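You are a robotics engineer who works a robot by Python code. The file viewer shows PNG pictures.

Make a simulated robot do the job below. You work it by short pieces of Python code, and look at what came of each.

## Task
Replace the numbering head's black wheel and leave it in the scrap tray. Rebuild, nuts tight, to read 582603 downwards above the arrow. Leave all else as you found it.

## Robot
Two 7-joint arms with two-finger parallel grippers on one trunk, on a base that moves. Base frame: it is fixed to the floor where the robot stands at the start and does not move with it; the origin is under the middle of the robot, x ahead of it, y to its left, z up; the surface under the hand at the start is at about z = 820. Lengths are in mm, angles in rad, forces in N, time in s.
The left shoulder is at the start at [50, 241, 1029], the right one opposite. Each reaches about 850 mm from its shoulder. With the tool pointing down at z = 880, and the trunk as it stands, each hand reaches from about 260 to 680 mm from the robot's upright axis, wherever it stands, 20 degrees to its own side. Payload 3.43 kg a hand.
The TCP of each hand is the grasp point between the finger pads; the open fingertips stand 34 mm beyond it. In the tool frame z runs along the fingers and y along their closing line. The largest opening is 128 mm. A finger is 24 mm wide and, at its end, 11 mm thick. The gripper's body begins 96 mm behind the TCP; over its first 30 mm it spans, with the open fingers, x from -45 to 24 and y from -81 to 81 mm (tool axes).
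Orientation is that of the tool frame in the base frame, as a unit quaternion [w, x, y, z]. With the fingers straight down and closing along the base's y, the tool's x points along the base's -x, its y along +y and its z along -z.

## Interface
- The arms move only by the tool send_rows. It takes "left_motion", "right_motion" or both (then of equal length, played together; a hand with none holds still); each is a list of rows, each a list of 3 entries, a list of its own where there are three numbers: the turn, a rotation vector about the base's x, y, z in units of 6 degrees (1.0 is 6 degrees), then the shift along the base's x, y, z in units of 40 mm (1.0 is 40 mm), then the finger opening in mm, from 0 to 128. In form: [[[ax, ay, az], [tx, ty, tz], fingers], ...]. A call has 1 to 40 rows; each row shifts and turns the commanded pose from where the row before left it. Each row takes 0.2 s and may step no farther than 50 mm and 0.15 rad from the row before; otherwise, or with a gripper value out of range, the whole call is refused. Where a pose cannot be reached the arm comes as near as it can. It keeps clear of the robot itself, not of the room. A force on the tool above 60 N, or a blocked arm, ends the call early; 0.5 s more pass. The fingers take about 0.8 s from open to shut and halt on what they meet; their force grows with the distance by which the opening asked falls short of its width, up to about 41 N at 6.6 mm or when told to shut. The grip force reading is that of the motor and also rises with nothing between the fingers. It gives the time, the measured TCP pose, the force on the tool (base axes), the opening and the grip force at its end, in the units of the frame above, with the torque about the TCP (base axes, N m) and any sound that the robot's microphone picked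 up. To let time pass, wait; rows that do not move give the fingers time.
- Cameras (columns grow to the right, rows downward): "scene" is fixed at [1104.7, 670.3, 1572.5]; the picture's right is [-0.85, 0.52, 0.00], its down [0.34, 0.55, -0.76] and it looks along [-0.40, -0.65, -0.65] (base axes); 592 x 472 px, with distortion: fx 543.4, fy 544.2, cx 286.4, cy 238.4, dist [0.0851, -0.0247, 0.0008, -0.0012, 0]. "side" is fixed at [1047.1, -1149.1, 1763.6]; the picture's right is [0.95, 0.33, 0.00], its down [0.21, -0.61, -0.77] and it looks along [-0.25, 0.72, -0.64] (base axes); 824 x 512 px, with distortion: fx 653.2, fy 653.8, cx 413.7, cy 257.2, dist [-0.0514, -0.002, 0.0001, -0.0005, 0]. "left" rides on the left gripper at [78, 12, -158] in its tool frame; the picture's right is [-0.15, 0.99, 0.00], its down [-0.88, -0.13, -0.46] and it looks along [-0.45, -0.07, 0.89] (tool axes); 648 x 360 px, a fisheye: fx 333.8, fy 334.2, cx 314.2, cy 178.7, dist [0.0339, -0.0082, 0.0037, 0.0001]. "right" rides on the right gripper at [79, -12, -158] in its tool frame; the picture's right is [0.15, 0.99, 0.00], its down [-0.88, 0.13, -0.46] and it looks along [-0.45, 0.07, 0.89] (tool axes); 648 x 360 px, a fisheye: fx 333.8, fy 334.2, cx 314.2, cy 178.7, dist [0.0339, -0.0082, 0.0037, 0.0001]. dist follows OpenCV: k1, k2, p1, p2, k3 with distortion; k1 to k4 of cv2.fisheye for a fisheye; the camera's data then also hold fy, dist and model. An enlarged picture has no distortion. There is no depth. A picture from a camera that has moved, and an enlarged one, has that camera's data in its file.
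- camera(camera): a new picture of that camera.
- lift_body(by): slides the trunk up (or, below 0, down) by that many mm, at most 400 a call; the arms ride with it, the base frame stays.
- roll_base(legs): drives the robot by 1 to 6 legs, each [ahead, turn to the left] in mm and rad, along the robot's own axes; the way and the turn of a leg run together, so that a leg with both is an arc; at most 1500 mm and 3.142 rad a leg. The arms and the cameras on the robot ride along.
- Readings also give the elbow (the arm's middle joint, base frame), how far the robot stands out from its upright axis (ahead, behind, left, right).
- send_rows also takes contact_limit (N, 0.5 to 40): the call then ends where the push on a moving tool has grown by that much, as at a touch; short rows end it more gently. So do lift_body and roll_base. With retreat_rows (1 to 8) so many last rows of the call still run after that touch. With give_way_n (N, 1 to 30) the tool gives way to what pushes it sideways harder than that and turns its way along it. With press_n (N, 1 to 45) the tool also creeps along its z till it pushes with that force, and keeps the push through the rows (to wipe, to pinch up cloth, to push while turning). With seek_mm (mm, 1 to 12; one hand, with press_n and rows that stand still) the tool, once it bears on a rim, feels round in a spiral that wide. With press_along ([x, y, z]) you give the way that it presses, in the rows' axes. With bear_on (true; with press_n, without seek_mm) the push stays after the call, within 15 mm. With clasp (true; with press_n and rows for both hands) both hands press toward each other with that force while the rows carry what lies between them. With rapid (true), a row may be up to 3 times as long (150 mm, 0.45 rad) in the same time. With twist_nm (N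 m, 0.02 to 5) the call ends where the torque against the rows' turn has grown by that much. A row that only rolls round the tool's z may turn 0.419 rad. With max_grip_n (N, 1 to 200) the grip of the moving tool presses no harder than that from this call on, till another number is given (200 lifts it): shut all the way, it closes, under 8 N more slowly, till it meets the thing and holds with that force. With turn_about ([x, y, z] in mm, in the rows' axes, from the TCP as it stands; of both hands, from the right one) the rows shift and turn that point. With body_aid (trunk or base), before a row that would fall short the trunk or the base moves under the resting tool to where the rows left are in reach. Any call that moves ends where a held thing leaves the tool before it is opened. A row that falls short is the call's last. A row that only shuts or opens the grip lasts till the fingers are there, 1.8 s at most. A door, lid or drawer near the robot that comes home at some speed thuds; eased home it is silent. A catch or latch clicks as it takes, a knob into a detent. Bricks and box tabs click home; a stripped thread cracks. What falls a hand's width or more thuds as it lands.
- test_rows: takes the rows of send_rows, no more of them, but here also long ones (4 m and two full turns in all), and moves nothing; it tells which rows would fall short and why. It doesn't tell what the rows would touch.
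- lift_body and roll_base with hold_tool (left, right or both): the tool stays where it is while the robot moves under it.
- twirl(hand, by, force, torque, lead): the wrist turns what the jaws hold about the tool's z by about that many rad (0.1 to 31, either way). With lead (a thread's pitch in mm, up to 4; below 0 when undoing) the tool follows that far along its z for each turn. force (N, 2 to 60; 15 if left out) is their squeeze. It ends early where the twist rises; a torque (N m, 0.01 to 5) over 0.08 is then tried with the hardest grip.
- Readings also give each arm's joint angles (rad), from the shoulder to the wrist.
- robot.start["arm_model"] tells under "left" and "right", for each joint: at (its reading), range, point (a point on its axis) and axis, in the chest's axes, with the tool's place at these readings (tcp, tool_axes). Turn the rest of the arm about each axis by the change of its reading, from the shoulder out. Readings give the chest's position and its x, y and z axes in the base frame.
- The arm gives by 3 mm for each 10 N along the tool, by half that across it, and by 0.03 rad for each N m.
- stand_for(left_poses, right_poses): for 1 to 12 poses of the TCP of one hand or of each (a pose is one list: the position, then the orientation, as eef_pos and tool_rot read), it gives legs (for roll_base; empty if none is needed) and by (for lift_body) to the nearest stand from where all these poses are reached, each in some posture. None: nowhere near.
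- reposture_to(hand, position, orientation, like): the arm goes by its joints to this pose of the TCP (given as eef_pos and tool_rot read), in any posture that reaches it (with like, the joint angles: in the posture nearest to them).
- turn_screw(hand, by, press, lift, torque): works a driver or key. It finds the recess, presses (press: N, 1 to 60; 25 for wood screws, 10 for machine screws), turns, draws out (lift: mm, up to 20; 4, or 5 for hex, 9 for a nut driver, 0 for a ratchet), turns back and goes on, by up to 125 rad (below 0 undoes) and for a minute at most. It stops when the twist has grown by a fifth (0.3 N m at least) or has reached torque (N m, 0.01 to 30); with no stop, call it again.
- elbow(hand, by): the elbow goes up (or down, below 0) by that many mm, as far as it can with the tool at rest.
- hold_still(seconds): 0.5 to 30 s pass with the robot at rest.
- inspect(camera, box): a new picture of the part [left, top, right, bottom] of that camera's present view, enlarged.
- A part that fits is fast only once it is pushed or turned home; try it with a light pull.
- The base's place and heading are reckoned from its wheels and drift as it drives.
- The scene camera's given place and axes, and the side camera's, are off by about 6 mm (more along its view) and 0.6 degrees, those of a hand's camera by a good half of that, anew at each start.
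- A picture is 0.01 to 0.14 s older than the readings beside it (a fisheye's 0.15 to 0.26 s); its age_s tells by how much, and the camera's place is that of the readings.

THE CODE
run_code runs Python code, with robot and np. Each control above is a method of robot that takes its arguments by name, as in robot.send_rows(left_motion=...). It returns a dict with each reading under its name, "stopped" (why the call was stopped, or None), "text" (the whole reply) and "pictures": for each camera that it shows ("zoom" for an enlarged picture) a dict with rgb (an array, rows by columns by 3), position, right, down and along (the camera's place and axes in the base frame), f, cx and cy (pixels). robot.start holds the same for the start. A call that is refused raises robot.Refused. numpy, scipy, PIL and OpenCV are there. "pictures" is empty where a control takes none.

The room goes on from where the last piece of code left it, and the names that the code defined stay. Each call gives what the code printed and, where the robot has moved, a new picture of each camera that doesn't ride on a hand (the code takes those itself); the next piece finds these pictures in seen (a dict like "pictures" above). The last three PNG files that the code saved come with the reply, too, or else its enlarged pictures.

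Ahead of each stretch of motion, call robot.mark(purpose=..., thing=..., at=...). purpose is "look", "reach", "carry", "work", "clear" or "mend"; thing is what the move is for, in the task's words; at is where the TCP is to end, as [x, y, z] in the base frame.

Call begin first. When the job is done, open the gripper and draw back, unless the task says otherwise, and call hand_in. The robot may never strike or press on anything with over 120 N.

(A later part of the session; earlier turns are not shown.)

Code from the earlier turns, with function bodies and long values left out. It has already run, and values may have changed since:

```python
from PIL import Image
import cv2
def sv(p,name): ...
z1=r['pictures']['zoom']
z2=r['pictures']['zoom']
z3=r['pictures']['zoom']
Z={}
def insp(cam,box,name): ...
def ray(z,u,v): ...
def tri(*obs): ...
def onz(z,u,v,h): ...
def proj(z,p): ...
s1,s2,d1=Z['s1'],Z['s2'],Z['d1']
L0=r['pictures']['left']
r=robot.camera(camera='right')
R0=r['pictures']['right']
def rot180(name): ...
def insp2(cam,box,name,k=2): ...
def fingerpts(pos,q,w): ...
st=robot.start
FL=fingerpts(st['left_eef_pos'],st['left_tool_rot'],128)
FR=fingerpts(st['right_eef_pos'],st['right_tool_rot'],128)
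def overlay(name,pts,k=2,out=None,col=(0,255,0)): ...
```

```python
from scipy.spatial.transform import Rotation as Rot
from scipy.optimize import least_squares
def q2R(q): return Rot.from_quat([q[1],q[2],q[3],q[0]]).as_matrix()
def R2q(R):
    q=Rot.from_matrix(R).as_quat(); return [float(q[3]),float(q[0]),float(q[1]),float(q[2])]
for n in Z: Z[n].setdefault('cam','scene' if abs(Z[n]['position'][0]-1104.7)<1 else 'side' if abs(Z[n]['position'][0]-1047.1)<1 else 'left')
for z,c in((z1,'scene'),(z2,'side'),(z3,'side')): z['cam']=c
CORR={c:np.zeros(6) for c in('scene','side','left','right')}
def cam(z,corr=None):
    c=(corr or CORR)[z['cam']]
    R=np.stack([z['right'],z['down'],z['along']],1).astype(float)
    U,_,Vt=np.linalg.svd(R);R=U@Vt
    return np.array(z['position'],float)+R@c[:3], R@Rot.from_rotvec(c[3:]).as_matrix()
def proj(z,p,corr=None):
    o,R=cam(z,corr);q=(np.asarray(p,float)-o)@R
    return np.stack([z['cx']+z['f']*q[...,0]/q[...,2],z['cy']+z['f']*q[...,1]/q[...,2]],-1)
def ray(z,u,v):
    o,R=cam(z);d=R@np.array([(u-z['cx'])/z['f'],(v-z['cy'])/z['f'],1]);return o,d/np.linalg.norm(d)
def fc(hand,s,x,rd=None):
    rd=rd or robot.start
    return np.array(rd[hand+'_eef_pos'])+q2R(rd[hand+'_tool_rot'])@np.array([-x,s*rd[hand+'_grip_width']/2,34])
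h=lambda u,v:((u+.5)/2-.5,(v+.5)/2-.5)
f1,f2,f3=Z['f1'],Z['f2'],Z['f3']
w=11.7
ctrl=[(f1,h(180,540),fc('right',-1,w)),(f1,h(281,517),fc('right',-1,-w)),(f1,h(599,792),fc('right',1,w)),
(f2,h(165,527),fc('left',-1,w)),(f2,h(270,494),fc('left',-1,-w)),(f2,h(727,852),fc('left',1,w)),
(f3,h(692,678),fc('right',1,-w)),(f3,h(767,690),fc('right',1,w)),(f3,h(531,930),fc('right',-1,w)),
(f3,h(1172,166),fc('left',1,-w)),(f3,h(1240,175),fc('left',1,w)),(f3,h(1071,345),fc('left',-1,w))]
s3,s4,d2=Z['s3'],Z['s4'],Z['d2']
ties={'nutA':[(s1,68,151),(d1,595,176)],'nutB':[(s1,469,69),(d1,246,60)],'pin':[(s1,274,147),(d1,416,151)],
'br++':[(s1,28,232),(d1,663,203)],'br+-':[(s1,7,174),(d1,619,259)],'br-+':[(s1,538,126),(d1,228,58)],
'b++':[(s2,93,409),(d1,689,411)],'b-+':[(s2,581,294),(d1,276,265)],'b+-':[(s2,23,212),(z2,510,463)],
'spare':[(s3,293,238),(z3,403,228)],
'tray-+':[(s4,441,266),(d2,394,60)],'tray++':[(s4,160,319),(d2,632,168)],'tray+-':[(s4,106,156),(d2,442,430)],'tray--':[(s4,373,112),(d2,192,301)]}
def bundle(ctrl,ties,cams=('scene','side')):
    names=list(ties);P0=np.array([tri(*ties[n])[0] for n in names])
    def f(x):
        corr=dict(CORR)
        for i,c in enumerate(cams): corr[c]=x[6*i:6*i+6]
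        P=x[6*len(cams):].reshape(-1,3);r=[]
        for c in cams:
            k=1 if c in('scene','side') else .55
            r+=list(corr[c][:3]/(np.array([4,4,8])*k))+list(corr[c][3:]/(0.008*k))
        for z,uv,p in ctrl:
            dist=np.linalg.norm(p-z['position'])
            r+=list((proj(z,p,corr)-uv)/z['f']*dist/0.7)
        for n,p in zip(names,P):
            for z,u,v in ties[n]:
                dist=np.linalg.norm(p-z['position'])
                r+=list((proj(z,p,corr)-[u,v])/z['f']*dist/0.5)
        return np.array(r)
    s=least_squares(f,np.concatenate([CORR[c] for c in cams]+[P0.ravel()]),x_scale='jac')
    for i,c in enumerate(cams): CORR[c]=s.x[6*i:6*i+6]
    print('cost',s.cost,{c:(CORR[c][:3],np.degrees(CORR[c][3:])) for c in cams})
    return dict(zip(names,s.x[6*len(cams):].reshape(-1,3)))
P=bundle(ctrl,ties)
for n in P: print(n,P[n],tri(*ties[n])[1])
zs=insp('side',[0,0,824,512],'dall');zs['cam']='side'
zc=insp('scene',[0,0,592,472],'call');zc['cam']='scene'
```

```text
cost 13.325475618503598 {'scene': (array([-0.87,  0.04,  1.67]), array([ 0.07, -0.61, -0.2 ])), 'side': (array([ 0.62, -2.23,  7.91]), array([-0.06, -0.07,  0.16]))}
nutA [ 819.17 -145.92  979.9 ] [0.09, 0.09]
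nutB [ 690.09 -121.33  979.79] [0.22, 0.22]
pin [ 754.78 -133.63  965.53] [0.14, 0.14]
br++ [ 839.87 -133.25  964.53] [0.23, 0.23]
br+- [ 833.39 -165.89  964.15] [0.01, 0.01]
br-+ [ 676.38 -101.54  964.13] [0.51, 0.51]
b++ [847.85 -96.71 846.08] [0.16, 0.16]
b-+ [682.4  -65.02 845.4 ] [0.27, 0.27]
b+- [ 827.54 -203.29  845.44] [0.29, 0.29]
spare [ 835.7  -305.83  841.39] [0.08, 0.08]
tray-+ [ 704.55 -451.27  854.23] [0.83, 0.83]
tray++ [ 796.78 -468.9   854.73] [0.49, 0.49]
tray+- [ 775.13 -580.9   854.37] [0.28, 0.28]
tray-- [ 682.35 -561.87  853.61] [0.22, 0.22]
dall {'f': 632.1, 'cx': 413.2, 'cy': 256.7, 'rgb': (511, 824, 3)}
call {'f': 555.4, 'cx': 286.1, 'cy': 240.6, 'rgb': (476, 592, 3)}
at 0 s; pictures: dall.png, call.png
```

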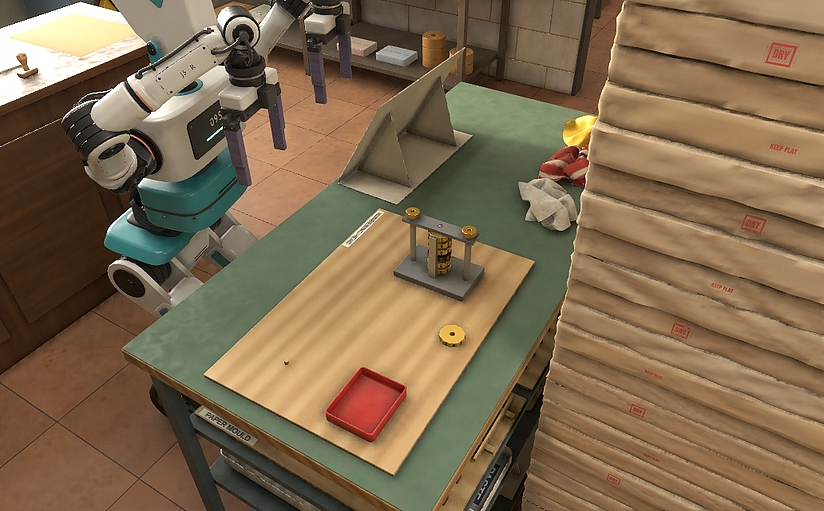

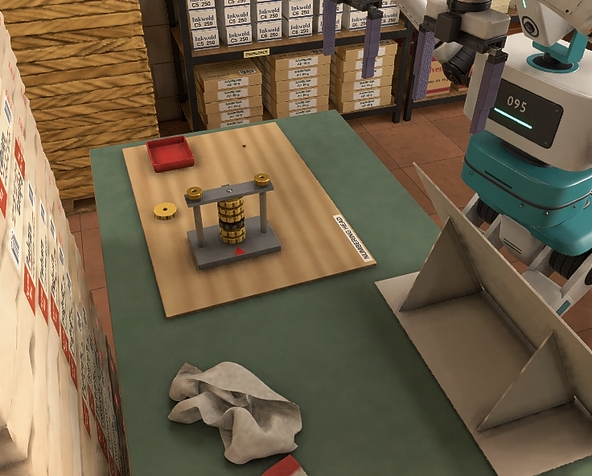

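```python
print('table corner -x-y',tri((zs,122,349),(zc,336,109)))
print('board -x-y',tri((zs,204,374),(zc,277,121)))
print('board +x-y',tri((zs,395,473),(zc,122,148)))
print('board +x+y',tri((zs,534,261),(zc,166,316)))
print('board -x+y',tri((zs,381,208),(zc,377,263)))
print('sheet top',tri((zs,378,113),(zc,413,162)))
print('sheet base +x-y',tri((zs,401,205),(zc,374,283)))
print('sheet base -x-y',onz(zs,338,183,820))
print('table far-left',onz(zs,460,82,820), onz(zs,250,250,820),onz(zs,441,511,820),onz(zs,560,300,820))
print('peg',tri((zs,286,361),(zc,244,145)), onz(Z['d3'],432,278,836))
print('wheel front pts',onz(zs,160,420,0))
Z['dall']['cam']='side'
insp2('side',[405,225,475,290],'d4');Z['d4']['cam']='side'
insp2('scene',[205,180,265,255],'s5');Z['s5']['cam']='scene'
insp2('side',[90,180,270,440],'d5',1);Z['d5']['cam']='side'
```

```text
table corner -x-y (array([ 221.85, -534.96,  819.04]), [1.88, 1.88])
board -x-y (array([ 417.05, -543.14,  829.61]), [3.04, 3.04])
board +x-y (array([ 831.29, -622.58,  832.63]), [0.79, 0.79])
board +x+y (array([946.35, -19.99, 829.87]), [0.86, 0.86])
board -x+y (array([539.31,  63.15, 829.02]), [1.73, 1.73])
sheet top (array([ 525.76,   99.27, 1074.78]), [4.11, 4.11])
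sheet base +x-y (array([577.48, 101.08, 823.2 ]), [3.87, 3.87])
sheet base -x-y [384.98 143.66 820.  ]
table far-left [524.07 856.36 820.  ] [ 306.51 -183.26  820.  ] [ 920.06 -653.97  820.  ] [1021.13 -117.71  820.  ]
peg (array([ 554.95, -470.23,  834.69]), [0.61, 0.61]) [ 554.32 -468.49  836.  ]
wheel front pts [-164.24 -227.36    0.  ]
d4 {'f': 5136.2, 'cx': 205.1, 'cy': 253.1, 'rgb': (511, 824, 3)}
s5 {'f': 3456.0, 'cx': 622.1, 'cy': 370.5, 'rgb': (476, 592, 3)}
d5 {'f': 1264.6, 'cx': 831.2, 'cy': 151.4, 'rgb': (511, 824, 3)}
at 0 s; pictures: d4.png, s5.png, d5.png
```

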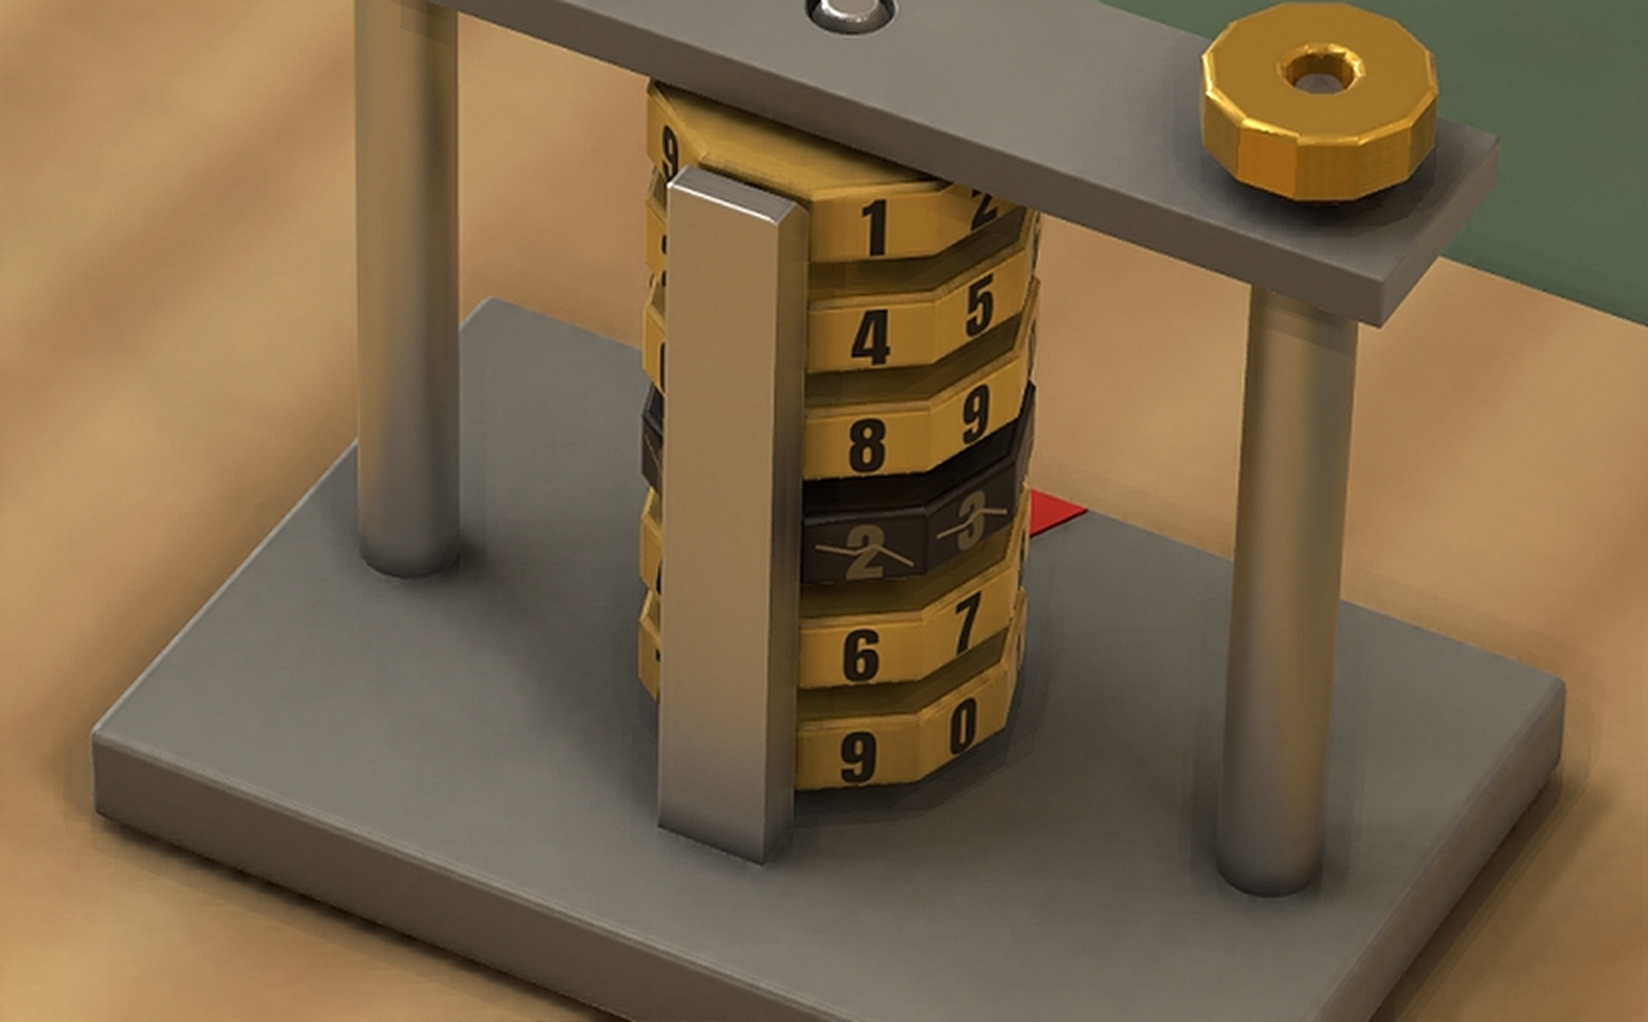

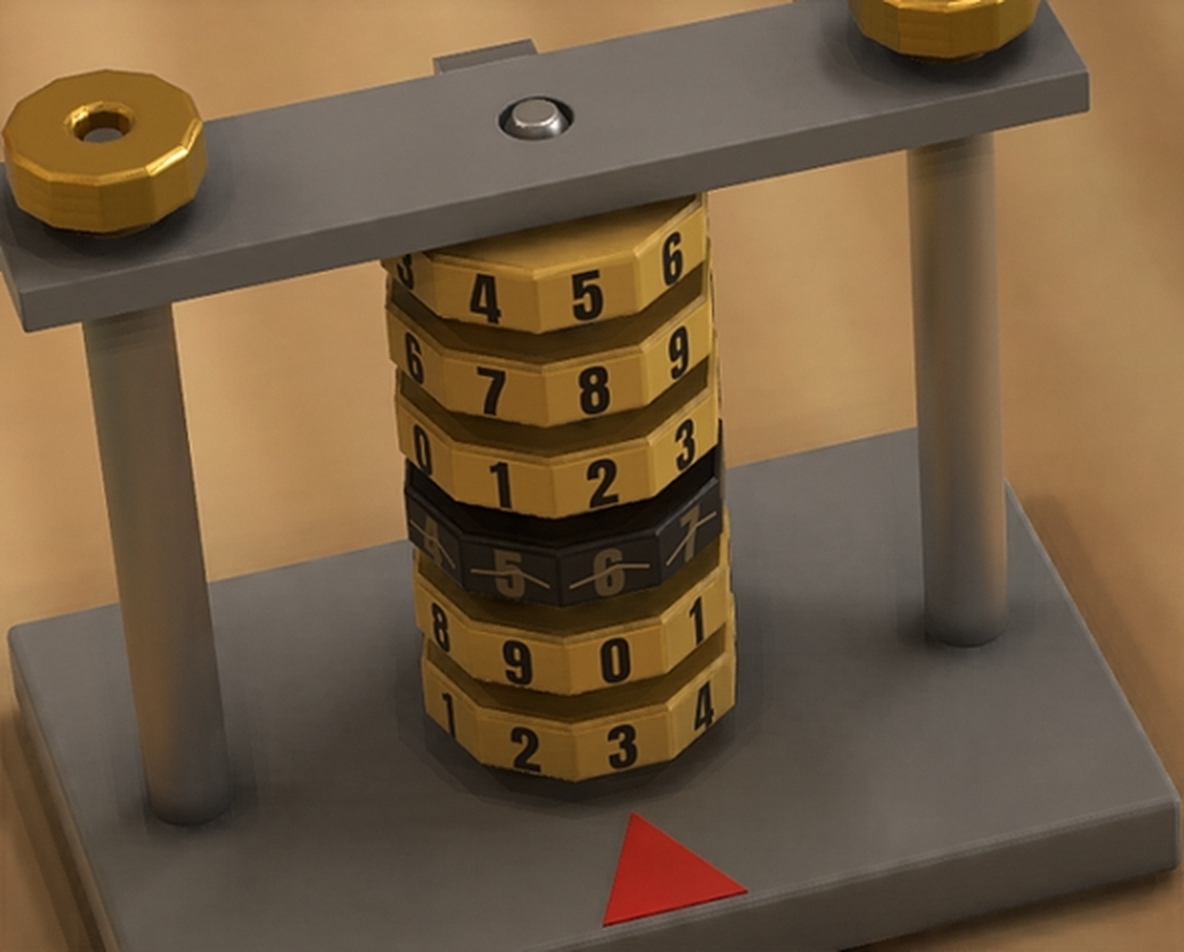

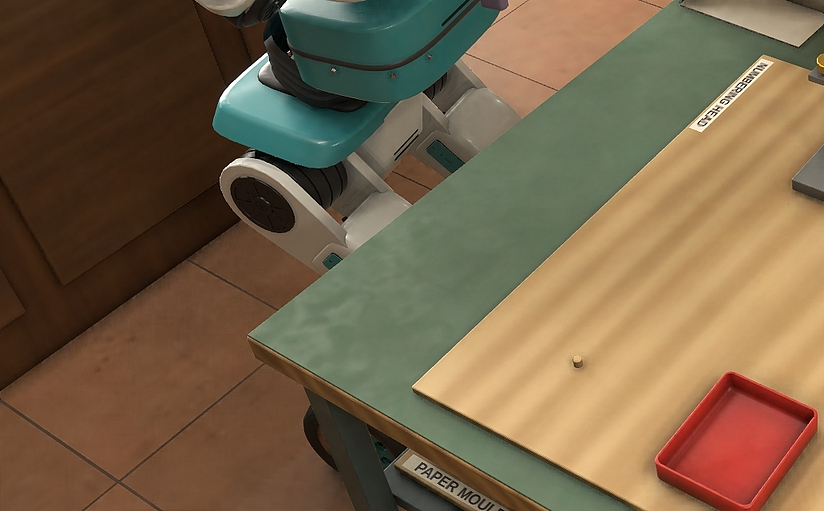

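```python
def Rdown(yaw):  # yaw in deg about base z from the home orientation (closing along base y)
    return Rot.from_euler('z',yaw,degrees=True).as_matrix()@np.diag([-1.,1,-1])
def pose(p,yaw): return [float(v) for v in p]+R2q(Rdown(yaw))
TH=np.degrees(np.arctan2(*(P['nutA']-P['nutB'])[[1,0]]));print('head axis',TH)
def sf(**k):
    try:
        r=robot.stand_for(**k);print(r['text'] if isinstance(r,dict) and 'text' in r else r)
    except robot.Refused as e: print('refused',e)
rp=[pose([819,-146,1003],TH),pose([819,-146,1040],TH),pose([690,-121,1003],TH),pose([755,-134,925],TH+72),pose([836,-306,866],TH+72),pose([740,-516,870],TH)]
sf(right_poses=rp)
sf(right_poses=rp[:4])
sf(right_poses=rp[4:5])
sf(right_poses=rp,left_poses=[pose([755,-134,935],TH-72),pose([755,-134,1010],TH-72)])
sf(left_poses=[pose([755,-134,935],TH-72),pose([755,-134,1010],TH-72)])
```

```text
head axis -10.784557334872286
legs: None
by: None
legs: [[75.0, 0.0], [0.0, 1.047]]
by: 200.0
legs: [[75.0, 0.0], [0.0, 1.047]]
by: 0.0
legs: None
by: None
legs: [[75.0, 0.0], [0.0, -1.047]]
by: 200.0
at 0 s; pictures: scene, side
```

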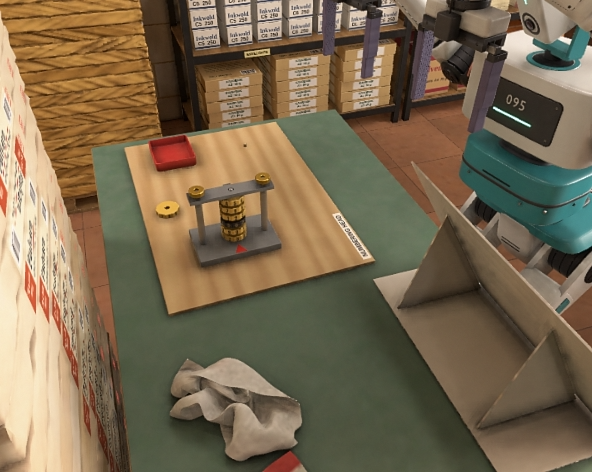

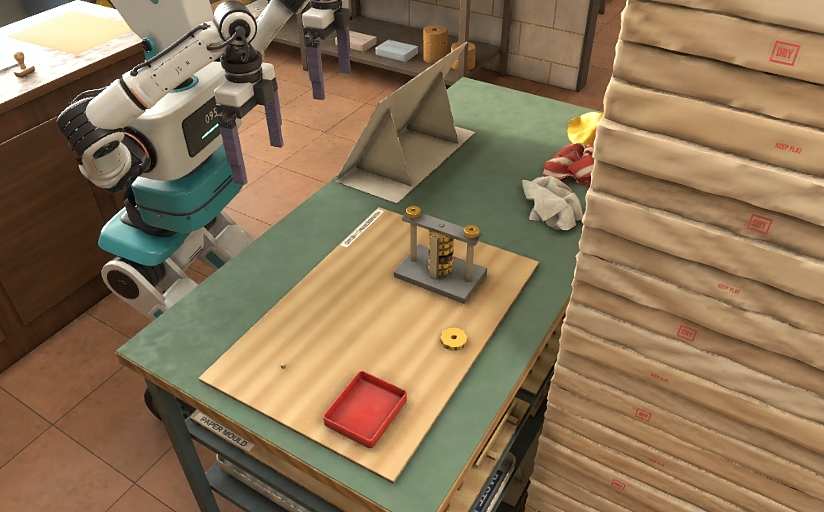

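```python
def I(camn,box,name,k=2):
    r=robot.inspect(camera=camn,box=[float(b) for b in box]); z=r['pictures']['zoom']; z['cam']=camn; Z[name]=z
    im=Image.fromarray(z['rgb']); im=im.resize((int(im.width*k),int(im.height*k)),Image.LANCZOS); im.save(name+'.png'); return z
I('side',[60,130,330,480],'d6');I('scene',[430,0,592,330],'s6')
I('right',[150,0,648,200],'r1')
```

```text
at 0 s; pictures: d6.png, s6.png, r1.png
```

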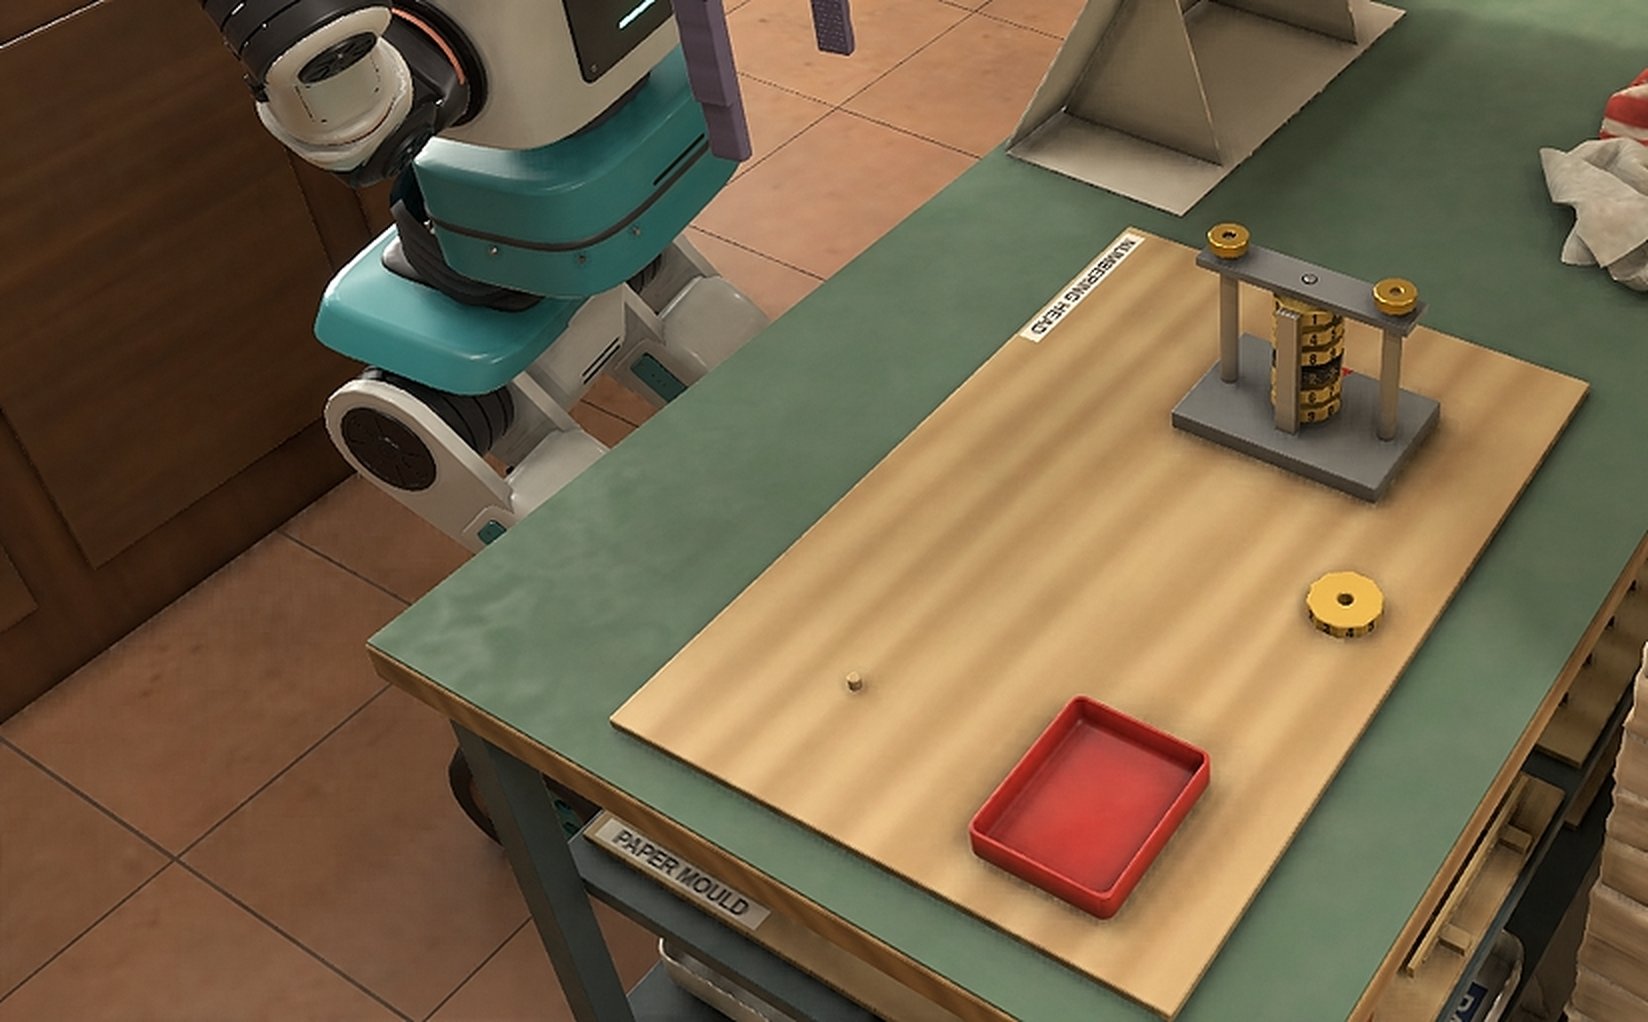

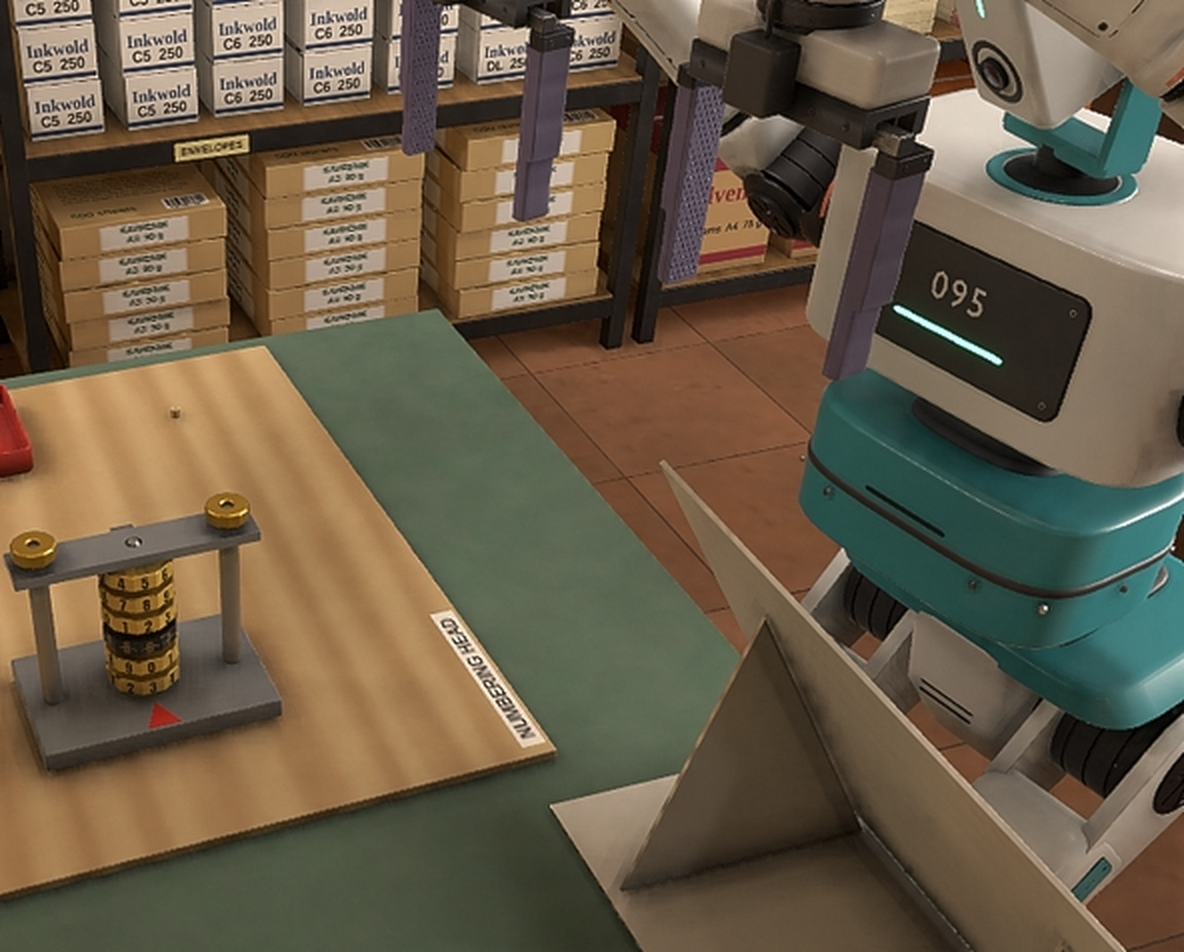

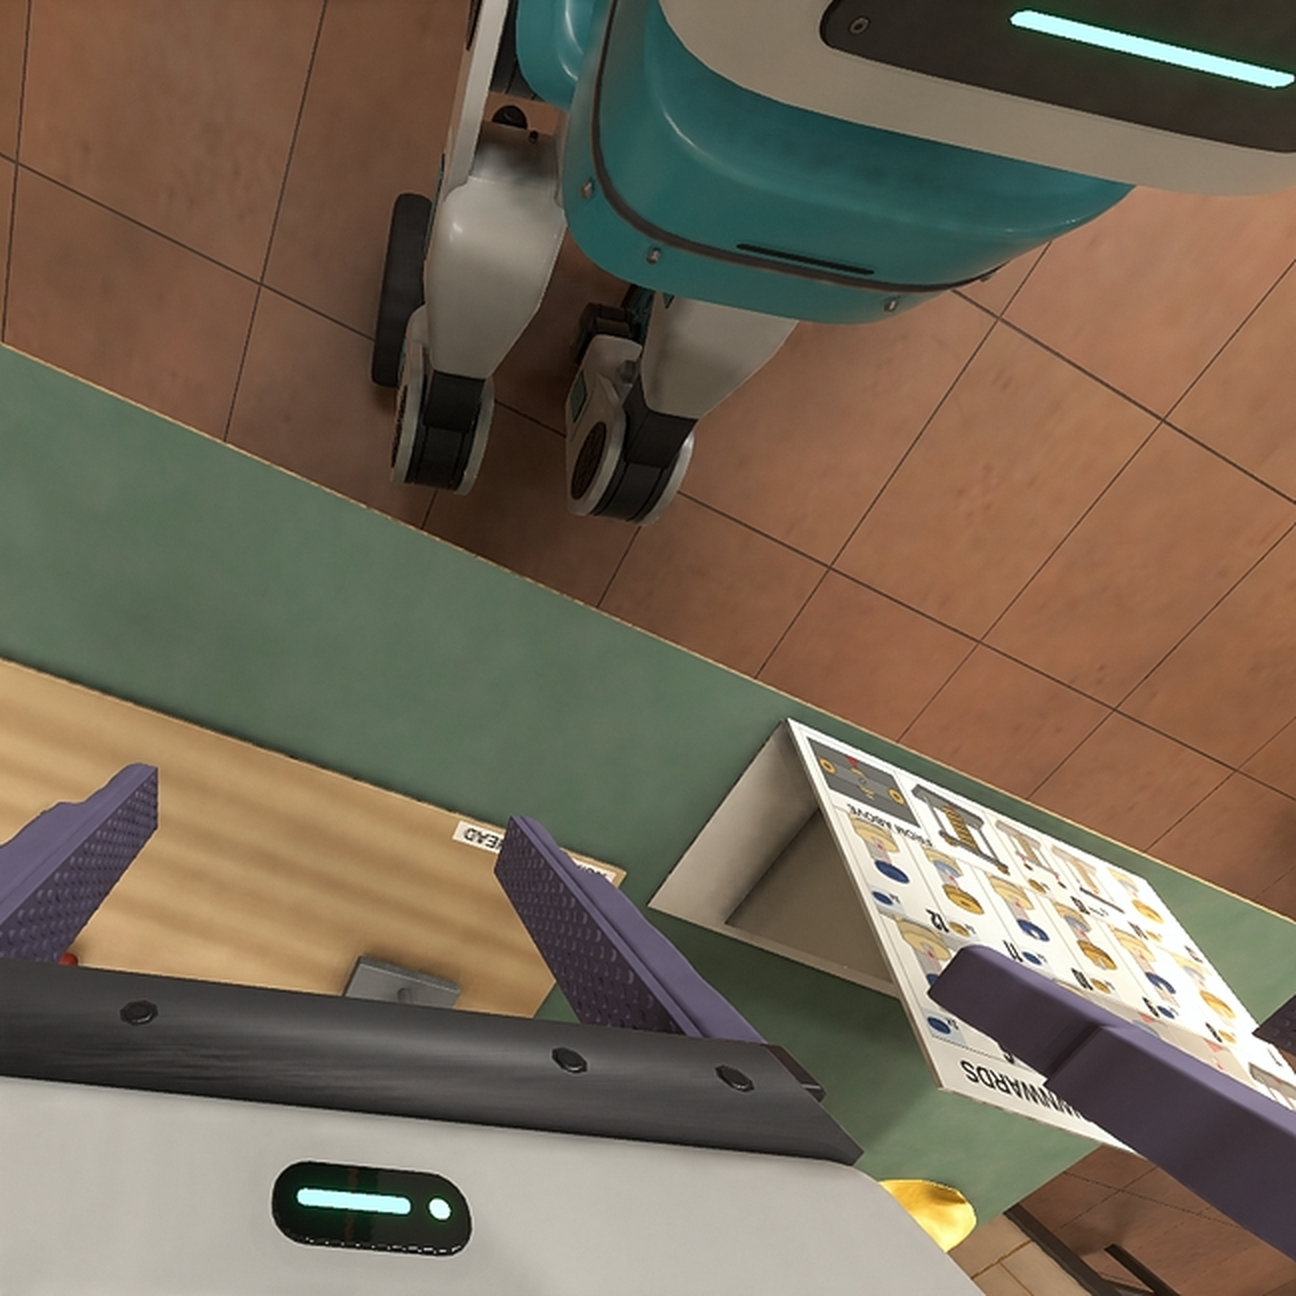

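```python
import time
r1=Z['r1'];d6=Z['d6'];s6=Z['s6']
for zz in (250,300,350,400): print('knee',zz,onz(r1,*h(435,490),zz),onz(r1,*h(610,522),zz))
print('waist',[onz(r1,*h(850,322),zz) for zz in (750,800,850)])
print('wheel',onz(r1,*h(385,385),100),onz(r1,*h(400,195),100),onz(r1,*h(375,300),100))
print('waist screw',tri((r1,*h(655,255)),(d6,*h(636,232)),(s6,*h(827,492))))
print('hip cover',[onz(d6,*h(490,390),zz) for zz in(600,650,700)],[onz(d6,*h(316,330),zz) for zz in(600,650,700)])
core=lambda y:[pose([819,-146,1003],y),pose([819,-146,1035],y),pose([690,-121,1003],y),pose([755,-134,925],y),pose([836,-306,866],y)]
tr=lambda y:[pose([735,-495,872],y)]
for name,ps in (('core',core),('core+tray',lambda y:core(y)+tr(y)),('tray',tr)):
    for hand in('right','left'):
        t0=time.time();print(name,hand);sf(**{hand+'_poses':ps(TH)});print(time.time()-t0)
```

```text
knee 250 [ 178.6  -107.45  250.  ] [179.55 174.19 250.  ]
knee 300 [ 186.3  -114.04  300.  ] [187.21 154.11 300.  ]
knee 350 [ 194.01 -120.63  350.  ] [194.87 134.04 350.  ]
knee 400 [ 201.71 -127.21  400.  ] [202.53 113.97 400.  ]
waist [array([114.2 ,  99.67, 750.  ]), array([134.9 ,  68.01, 800.  ]), array([155.6 ,  36.34, 850.  ])]
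wheel [  27.48 -201.55  100.  ] [-188.34 -220.32  100.  ] [ -71.32 -236.27  100.  ]
waist screw (array([137.58, -79.87, 826.15]), [2.51, 1.86, 1.08])
hip cover [array([-68.74, -90.18, 600.  ]), array([ -20.73, -135.5 ,  650.  ]), array([  27.28, -180.82,  700.  ])] [array([-288.77,  -68.43,  600.  ]), array([-231.28, -114.69,  650.  ]), array([-173.79, -160.95,  700.  ])]
core right
legs: [[75.0, 0.0], [0.0, 1.047]]
by: 100.0
0.4313650131225586
core left
legs: [[75.0, 0.0], [0.0, -1.571]]
by: 100.0
0.4533569812774658
core+tray right
legs: None
by: None
0.336458683013916
core+tray left
legs: [[0.0, -1.042], [1041.9, 0.0], [0.0, 1.042]]
by: 200.0
0.3469521999359131
tray right
legs: [[0.0, -1.571], [375.0, 0.0], [0.0, 2.618]]
by: 100.0
0.5372283458709717
tray left
legs: [[0.0, -1.25], [948.7, 0.0], [0.0, 1.25]]
by: 0.0
0.37274694442749023
at 0 s; pictures: scene, side
```

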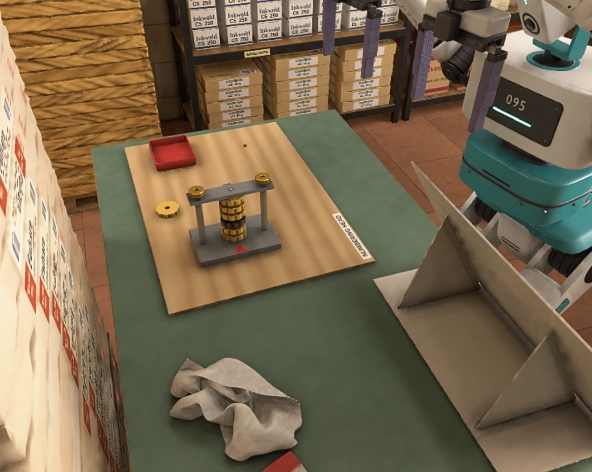

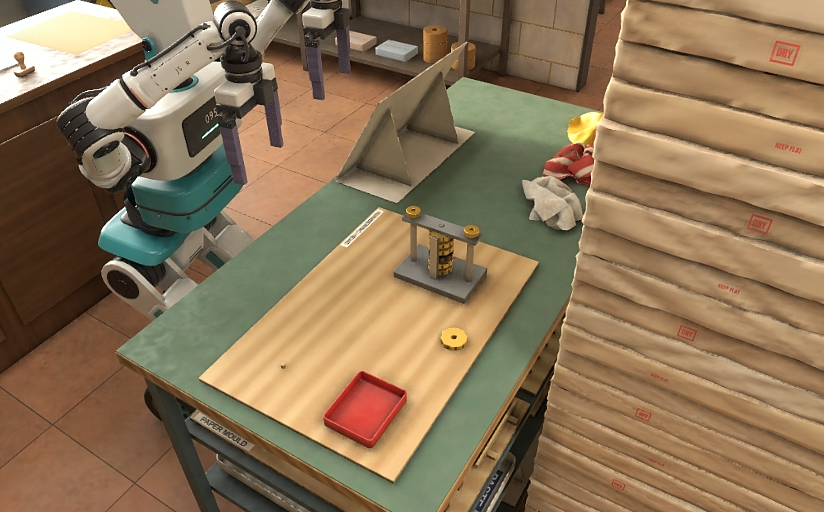

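```python
E=np.array([onz(r1,*h(u,v),820) for u,v in((0,342),(420,527),(790,692),(1296,920))]+[onz(d6,*h(368,643),820),onz(d6,*h(700,380),820),onz(d6,*h(1000,145),820),onz(s6,*h(437,310),820),onz(s6,*h(735,650),820)])
print(E)
k,b=np.polyfit(E[:,1],E[:,0],1);AL=-np.degrees(np.arctan(k));print(AL,b)
nv=np.array([np.cos(np.radians(AL)),np.sin(np.radians(AL))]);tv=np.array([-nv[1],nv[0]]);n0=b*nv[0]
print('edge n',n0,[(n,round(P[n][:2]@nv-n0),round(P[n][:2]@tv)) for n in('nutA','nutB','pin','spare','tray-+','tray+-')])
C=nv*(n0-252)+tv*(-150);HD=AL-70;print('stand',C,HD)
LIFT=120
Rb=Rot.from_euler('z',HD,degrees=True).as_matrix()
def toRobot(p,yaw): return Rb.T@(np.array(p,float)-np.array([C[0],C[1],LIFT])),yaw-HD
def test_path(wps,hand='left',p=None,R=None):
    p=np.array(robot.start[hand+'_eef_pos']) if p is None else p;R=q2R(robot.start[hand+'_tool_rot']) if R is None else R
    rows=[]
    for q,y in wps:
        R2=Rdown(y);rv=Rot.from_matrix(R2@R.T).as_rotvec()
        rows.append([list(np.degrees(rv)/6),list((np.array(q)-p)/40),60]);p=np.array(q);R=R2
    r=robot.test_rows(**{hand+'_motion':rows});print(r['text'])
W=[([690,-121,1060],-82),([690,-121,1003],-82),([819,-146,1045],-82),([819,-146,1003],-82),([650,-250,865],-82),([755,-134,1040],-11),([600,-250,865],-11),([755,-134,1040],-83),([755,-134,920],-83),([755,-134,1040],-83),([740,-516,930],-83),([740,-516,868],-83),([836,-306,930],-120),([836,-306,866],-120)]
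test_path([toRobot(*w) for w in W])
```

```text
[[ 230.21 -473.72  820.  ]
 [ 289.47 -188.16  820.  ]
 [ 357.23  132.04  820.  ]
 [ 486.31  733.37  820.  ]
 [ 224.55 -535.96  820.  ]
 [ 290.16 -226.59  820.  ]
 [ 373.34  152.88  820.  ]
 [ 224.35 -534.48  820.  ]
 [ 346.98   34.81  820.  ]]
-11.82934399810497 334.70079181475637
edge n 327.59259307421814 [('nutA', 504, 25), ('nutB', 373, 23), ('pin', 439, 24), ('spare', 553, -128), ('tray-+', 455, -297), ('tray+-', 550, -410)]
stand [  43.24 -162.31] -81.82934399810497
left hand would fall short: row 1, 2, 3, 4, 5, 6, 7, 8, 9, 10, 11 (row 1: joint 1, 6 at its end (1 is at the shoulder); short by 407.0 mm and 0.0 rad; another posture of the arm reaches the last pose; with body_aid the robot looks for a place from which the rows are in reach)
at 0 s; pictures: scene, side
```

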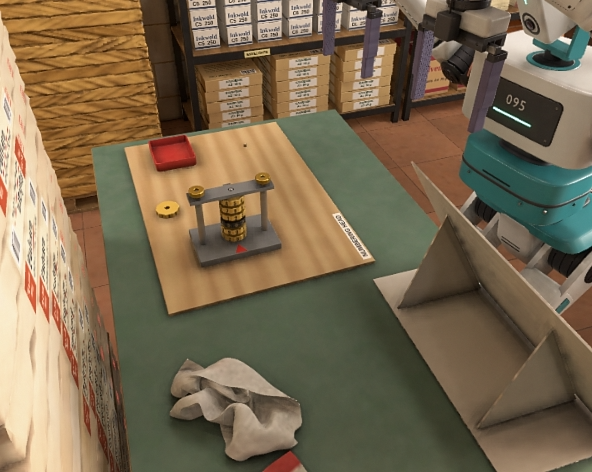

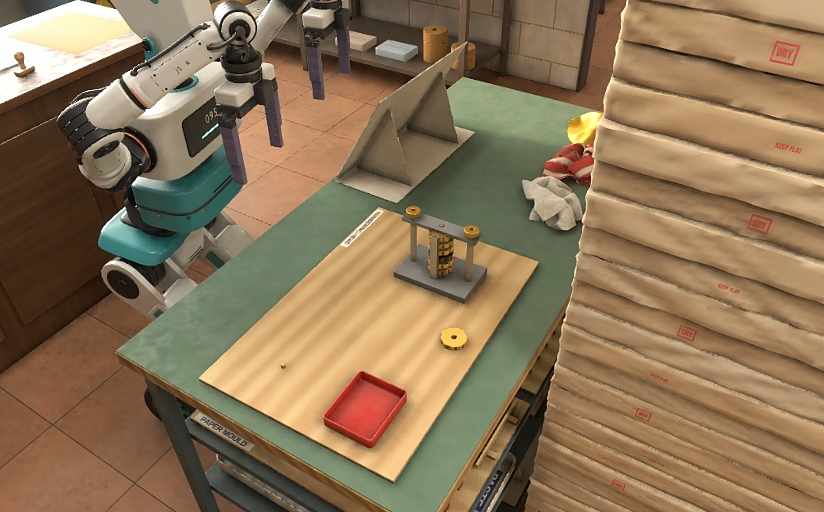

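```python
AM=robot.start['arm_model']
def fk(q,hand='left',full=False):
    m=AM[hand];R=np.eye(3);t=np.zeros(3);pts=[];axs=[]
    for i in range(7):
        a=np.array(m['axis'][i]);a=a/np.linalg.norm(a);p=np.array(m['point'][i])
        pts.append(R@p+t);axs.append(R@a)
        Ri=Rot.from_rotvec(a*(q[i]-m['at'][i])).as_matrix()
        t=t+R@(p-Ri@p);R=R@Ri
    T=R@np.array(m['tcp'])+t;RT=R@np.array(m['tool_axes']).T
    return (T,RT,np.array(pts),np.array(axs)) if full else (T,RT)
def ik(p,R,q0,hand='left',wq=0.3):
    lim=np.array(AM[hand]['range']);mid=lim.mean(1);hw=(lim[:,1]-lim[:,0])/2
    def f(q):
        T,RT=fk(q,hand);return np.concatenate([(T-p),200*Rot.from_matrix(RT@R.T).as_rotvec(),wq*(q-q0),0.5*((q-mid)/hw)**7])
    s=least_squares(f,np.clip(q0,lim[:,0]+1e-3,lim[:,1]-1e-3),bounds=(lim[:,0],lim[:,1]))
    return s.x,np.linalg.norm(s.fun[:6])
# table leg
for ov in (20,40,60,80):
    c=np.array([224.5,-535.5])+ov*nv+ov*tv
    print(ov,[(proj(d6,[c[0],c[1],zz])*2).round() for zz in(780,600,400)])
def standfor(phi,d,tsh,hand='left'):
    s=1 if hand=='left' else -1
    hd=AL-s*phi;Rb=Rot.from_euler('z',hd,degrees=True).as_matrix();sh=(Rb@np.array([50,s*241,0]))[:2]
    return nv*(n0-d)+tv*(tsh-sh@tv),hd,sh@nv-d
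for phi,d,tsh in((70,252,-110),(60,245,-100),(55,245,-100),(50,245,-80)):
    C,HD,shn=standfor(phi,d,tsh);Rb=Rot.from_euler('z',HD,degrees=True).as_matrix();LIFT=130
    print(phi,C,HD,shn)
    q=np.array([2.4,0.8,-1.7,0.9,2,-1.7,0.5])
    for w_ in W:
        p,y=toRobot(*w_);q,e=ik(p-np.array([0,0,1028]),Rdown(y),q);print('  ',w_,q,round(e,1),fk(q,full=True)[2][3].round())
```

```text
20 [array([429., 674.]), array([496., 833.]), array([559., 982.])]
40 [array([472., 666.]), array([535., 826.]), array([594., 975.])]
60 [array([515., 658.]), array([574., 818.]), array([630., 967.])]
80 [array([557., 650.]), array([613., 810.]), array([665., 960.])]
70 [  44.17 -157.85] -81.82934399810497 -8.43307122431267
   ([690, -121, 1060], -82) [ 1.37  2.42 -1.13  1.73  1.78 -1.85 -0.63] 0.0 [-165.  459.   52.]
   ([690, -121, 1003], -82) [ 1.43  2.45 -1.31  1.8   1.72 -1.71 -0.63] 0.0 [-173.  454.   38.]
   ([819, -146, 1045], -82) [ 0.99  2.1  -1.08  1.08  1.83 -1.68 -0.94] 0.0 [-63. 518.  86.]
   ([819, -146, 1003], -82) [ 1.    2.11 -1.23  1.13  1.9  -1.54 -0.93] 0.0 [-66. 517.  83.]
   ([650, -250, 865], -82) [ 1.    2.15 -1.5   1.96  1.71 -1.07 -0.21] 0.0 [-78. 512.  83.]
   ([755, -134, 1040], -11) [ 0.98  2.34 -1.2   1.46  1.98 -1.54  0.42] 0.0 [-115.  476.  120.]
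   ([600, -250, 865], -11) [ 0.99  2.2  -1.51  2.15  1.64 -1.05  1.18] 0.0 [-89. 503.  92.]
   ([755, -134, 1040], -83) [ 1.1   2.31 -1.19  1.46  1.88 -1.63 -0.8 ] 0.0 [-121.  482.   95.]
   ([755, -134, 920], -83) [ 1.21  2.27 -1.55  1.54  1.82 -1.33 -0.78] 0.0 [-121.  492.   65.]
   ([755, -134, 1040], -83) [ 1.07  2.32 -1.19  1.46  1.9  -1.6  -0.81] 0.0 [-120.  481.  102.]
   ([740, -516, 930], -83) [ 1.46  1.22 -1.35  0.91  1.47 -1.64 -0.34] 0.0 [175. 525. -10.]
   ([740, -516, 868], -83) [ 1.33  1.2  -1.39  0.88  1.53 -1.48 -0.35] 0.0 [177. 523. -27.]
   ([836, -306, 930], -120) [ 1.34  1.65 -1.35  0.94  1.59 -1.58 -1.38] 0.0 [ 45. 552.   6.]
   ([836, -306, 866], -120) [ 1.23  1.63 -1.5   0.92  1.75 -1.37 -1.4 ] 0.0 [ 53. 552.   1.]
60 [  44.51 -190.37] -71.82934399810497 -11.287877687950271
   ([690, -121, 1060], -82) [ 1.28  2.24 -1.06  1.73  1.8  -1.82 -0.61] 0.0 [-119.  495.   60.]
   ([690, -121, 1003], -82) [ 1.24  2.28 -1.24  1.8   1.8  -1.6  -0.62] 0.0 [-126.  488.   67.]
   ([819, -146, 1045], -82) [ 0.72  1.95 -0.79  1.08  1.84 -1.68 -0.92] 0.0 [ -7. 534.  86.]
   ([819, -146, 1003], -82) [ 0.72  1.96 -0.95  1.13  1.91 -1.53 -0.92] 0.0 [-10. 534.  86.]
   ([650, -250, 865], -82) [ 0.69  2.   -1.19  1.95  1.74 -1.04 -0.2 ] 0.0 [-15. 531.  91.]
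   ([755, -134, 1040], -11) [ 0.72  2.23 -1.02  1.46  2.07 -1.46  0.41] 0.0 [-59. 496. 140.]
   ([600, -250, 865], -11) [ 0.67  2.05 -1.19  2.14  1.67 -0.99  1.2 ] 0.0 [-23. 524. 105.]
   ([755, -134, 1040], -83) [ 0.89  2.17 -1.02  1.46  1.94 -1.57 -0.8 ] 0.0 [-68. 507. 110.]
   ([755, -134, 920], -83) [ 0.94  2.1  -1.36  1.54  1.91 -1.25 -0.78] 0.0 [-60. 518.  87.]
   ([755, -134, 1040], -83) [ 0.83  2.19 -1.01  1.46  1.98 -1.54 -0.82] 0.0 [-65. 503. 121.]
   ([740, -516, 930], -83) [ 1.47  1.   -1.33  0.84  1.43 -1.65 -0.36] 0.0 [234. 491. -13.]
   ([740, -516, 868], -83) [ 1.37  0.98 -1.38  0.82  1.47 -1.51 -0.37] 0.0 [235. 488. -34.]
   ([836, -306, 930], -120) [ 1.44  1.44 -1.38  0.91  1.52 -1.61 -1.38] 0.0 [109. 546.  -4.]
   ([836, -306, 866], -120) [ 1.3   1.43 -1.45  0.89  1.64 -1.43 -1.39] 0.0 [113. 545. -15.]
55 [  40.4  -210.02] -66.82934399810497 -18.905535508800654
   ([690, -121, 1060], -82) [ 1.25  2.13 -1.01  1.7   1.78 -1.83 -0.62] 0.0 [-90. 512.  58.]
   ([690, -121, 1003], -82) [ 1.17  2.19 -1.17  1.77  1.81 -1.59 -0.64] 0.0 [-98. 505.  71.]
   ([819, -146, 1045], -82) [ 0.43  1.9  -0.52  1.02  1.86 -1.66 -0.95] 0.0 [ 29. 538.  90.]
   ([819, -146, 1003], -82) [ 0.45  1.9  -0.69  1.08  1.94 -1.53 -0.94] 0.0 [ 26. 538.  87.]
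   ([650, -250, 865], -82) [ 0.42  1.96 -0.94  1.92  1.78 -1.02 -0.23] 0.0 [ 19. 534.  98.]
   ([755, -134, 1040], -11) [ 0.54  2.19 -0.88  1.42  2.13 -1.43  0.37] 0.0 [-24. 503. 150.]
   ([600, -250, 865], -11) [ 0.46  2.01 -0.98  2.11  1.7  -0.98  1.17] 0.0 [  8. 529. 109.]
   ([755, -134, 1040], -83) [ 0.73  2.1  -0.88  1.42  1.96 -1.56 -0.82] 0.0 [-36. 516. 115.]
   ([755, -134, 920], -83) [ 0.76  2.02 -1.2   1.5   1.94 -1.23 -0.81] 0.0 [-26. 528.  91.]
   ([755, -134, 1040], -83) [ 0.66  2.13 -0.88  1.42  2.02 -1.51 -0.84] 0.0 [-33. 512. 127.]
   ([740, -516, 930], -83) [ 1.47  0.88 -1.31  0.78  1.39 -1.66 -0.4 ] 0.0 [262. 468. -15.]
   ([740, -516, 868], -83) [ 1.38  0.87 -1.35  0.75  1.43 -1.53 -0.41] 0.0 [262. 465. -38.]
   ([836, -306, 930], -120) [ 1.47  1.32 -1.38  0.84  1.49 -1.62 -1.41] 0.0 [145. 537.  -6.]
   ([836, -306, 866], -120) [ 1.32  1.3  -1.43  0.82  1.59 -1.46 -1.42] 0.0 [148. 535. -22.]
50 [  40.53 -209.37] -61.829343998104974 -28.24390872399937
   ([690, -121, 1060], -82) [ 1.22  1.98 -0.93  1.68  1.75 -1.86 -0.57] 0.0 [-46. 532.  49.]
   ([690, -121, 1003], -82) [ 1.09  2.05 -1.06  1.75  1.8  -1.6  -0.59] 0.0 [-58. 524.  68.]
   ([819, -146, 1045], -82) [ 1.65  1.5  -1.16  0.99  1.29 -1.97 -0.92] 0.0 [ 88. 549.  11.]
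   ([819, -146, 1003], -82) [ 1.57  1.56 -1.27  1.05  1.41 -1.83 -0.89] 0.0 [ 72. 551.   6.]
   ([650, -250, 865], -82) [ 1.36  1.7  -1.56  1.87  1.53 -1.37 -0.17] 0.0 [ 31. 551.   4.]
   ([755, -134, 1040], -11) [ 0.9   1.85 -0.74  1.4   1.71 -1.77  0.53] 0.0 [  3. 543.  56.]
   ([600, -250, 865], -11) [ 0.74  1.78 -1.05  2.07  1.57 -1.24  1.22] 0.0 [ 26. 548.  41.]
   ([755, -134, 1040], -83) [ 0.68  1.93 -0.66  1.4   1.83 -1.66 -0.75] 0.0 [  2. 536.  85.]
   ([755, -134, 920], -83) [ 0.66  1.9  -0.99  1.48  1.87 -1.3  -0.75] 0.0 [  8. 540.  73.]
   ([755, -134, 1040], -83) [ 0.5   2.02 -0.64  1.4   1.97 -1.55 -0.79] 0.0 [  5. 526. 116.]
   ([740, -516, 930], -83) [-1.15  2.57  0.35  0.8   2.55 -1.2  -0.55] 12.9 [299. 404.  90.]
   ([740, -516, 868], -83) [-1.15  2.57  0.23  0.97  2.63 -0.95 -0.54] 28.2 [298. 406.  89.]
   ([836, -306, 930], -120) [-1.05  2.18  0.27  0.74  2.43 -1.3  -1.57] 0.0 [218. 491.  75.]
   ([836, -306, 866], -120) [-1.15  2.27  0.    0.77  2.78 -1.09 -1.67] 4.2 [241. 478.  63.]
at 0 s; pictures: none, as the robot has not moved
```

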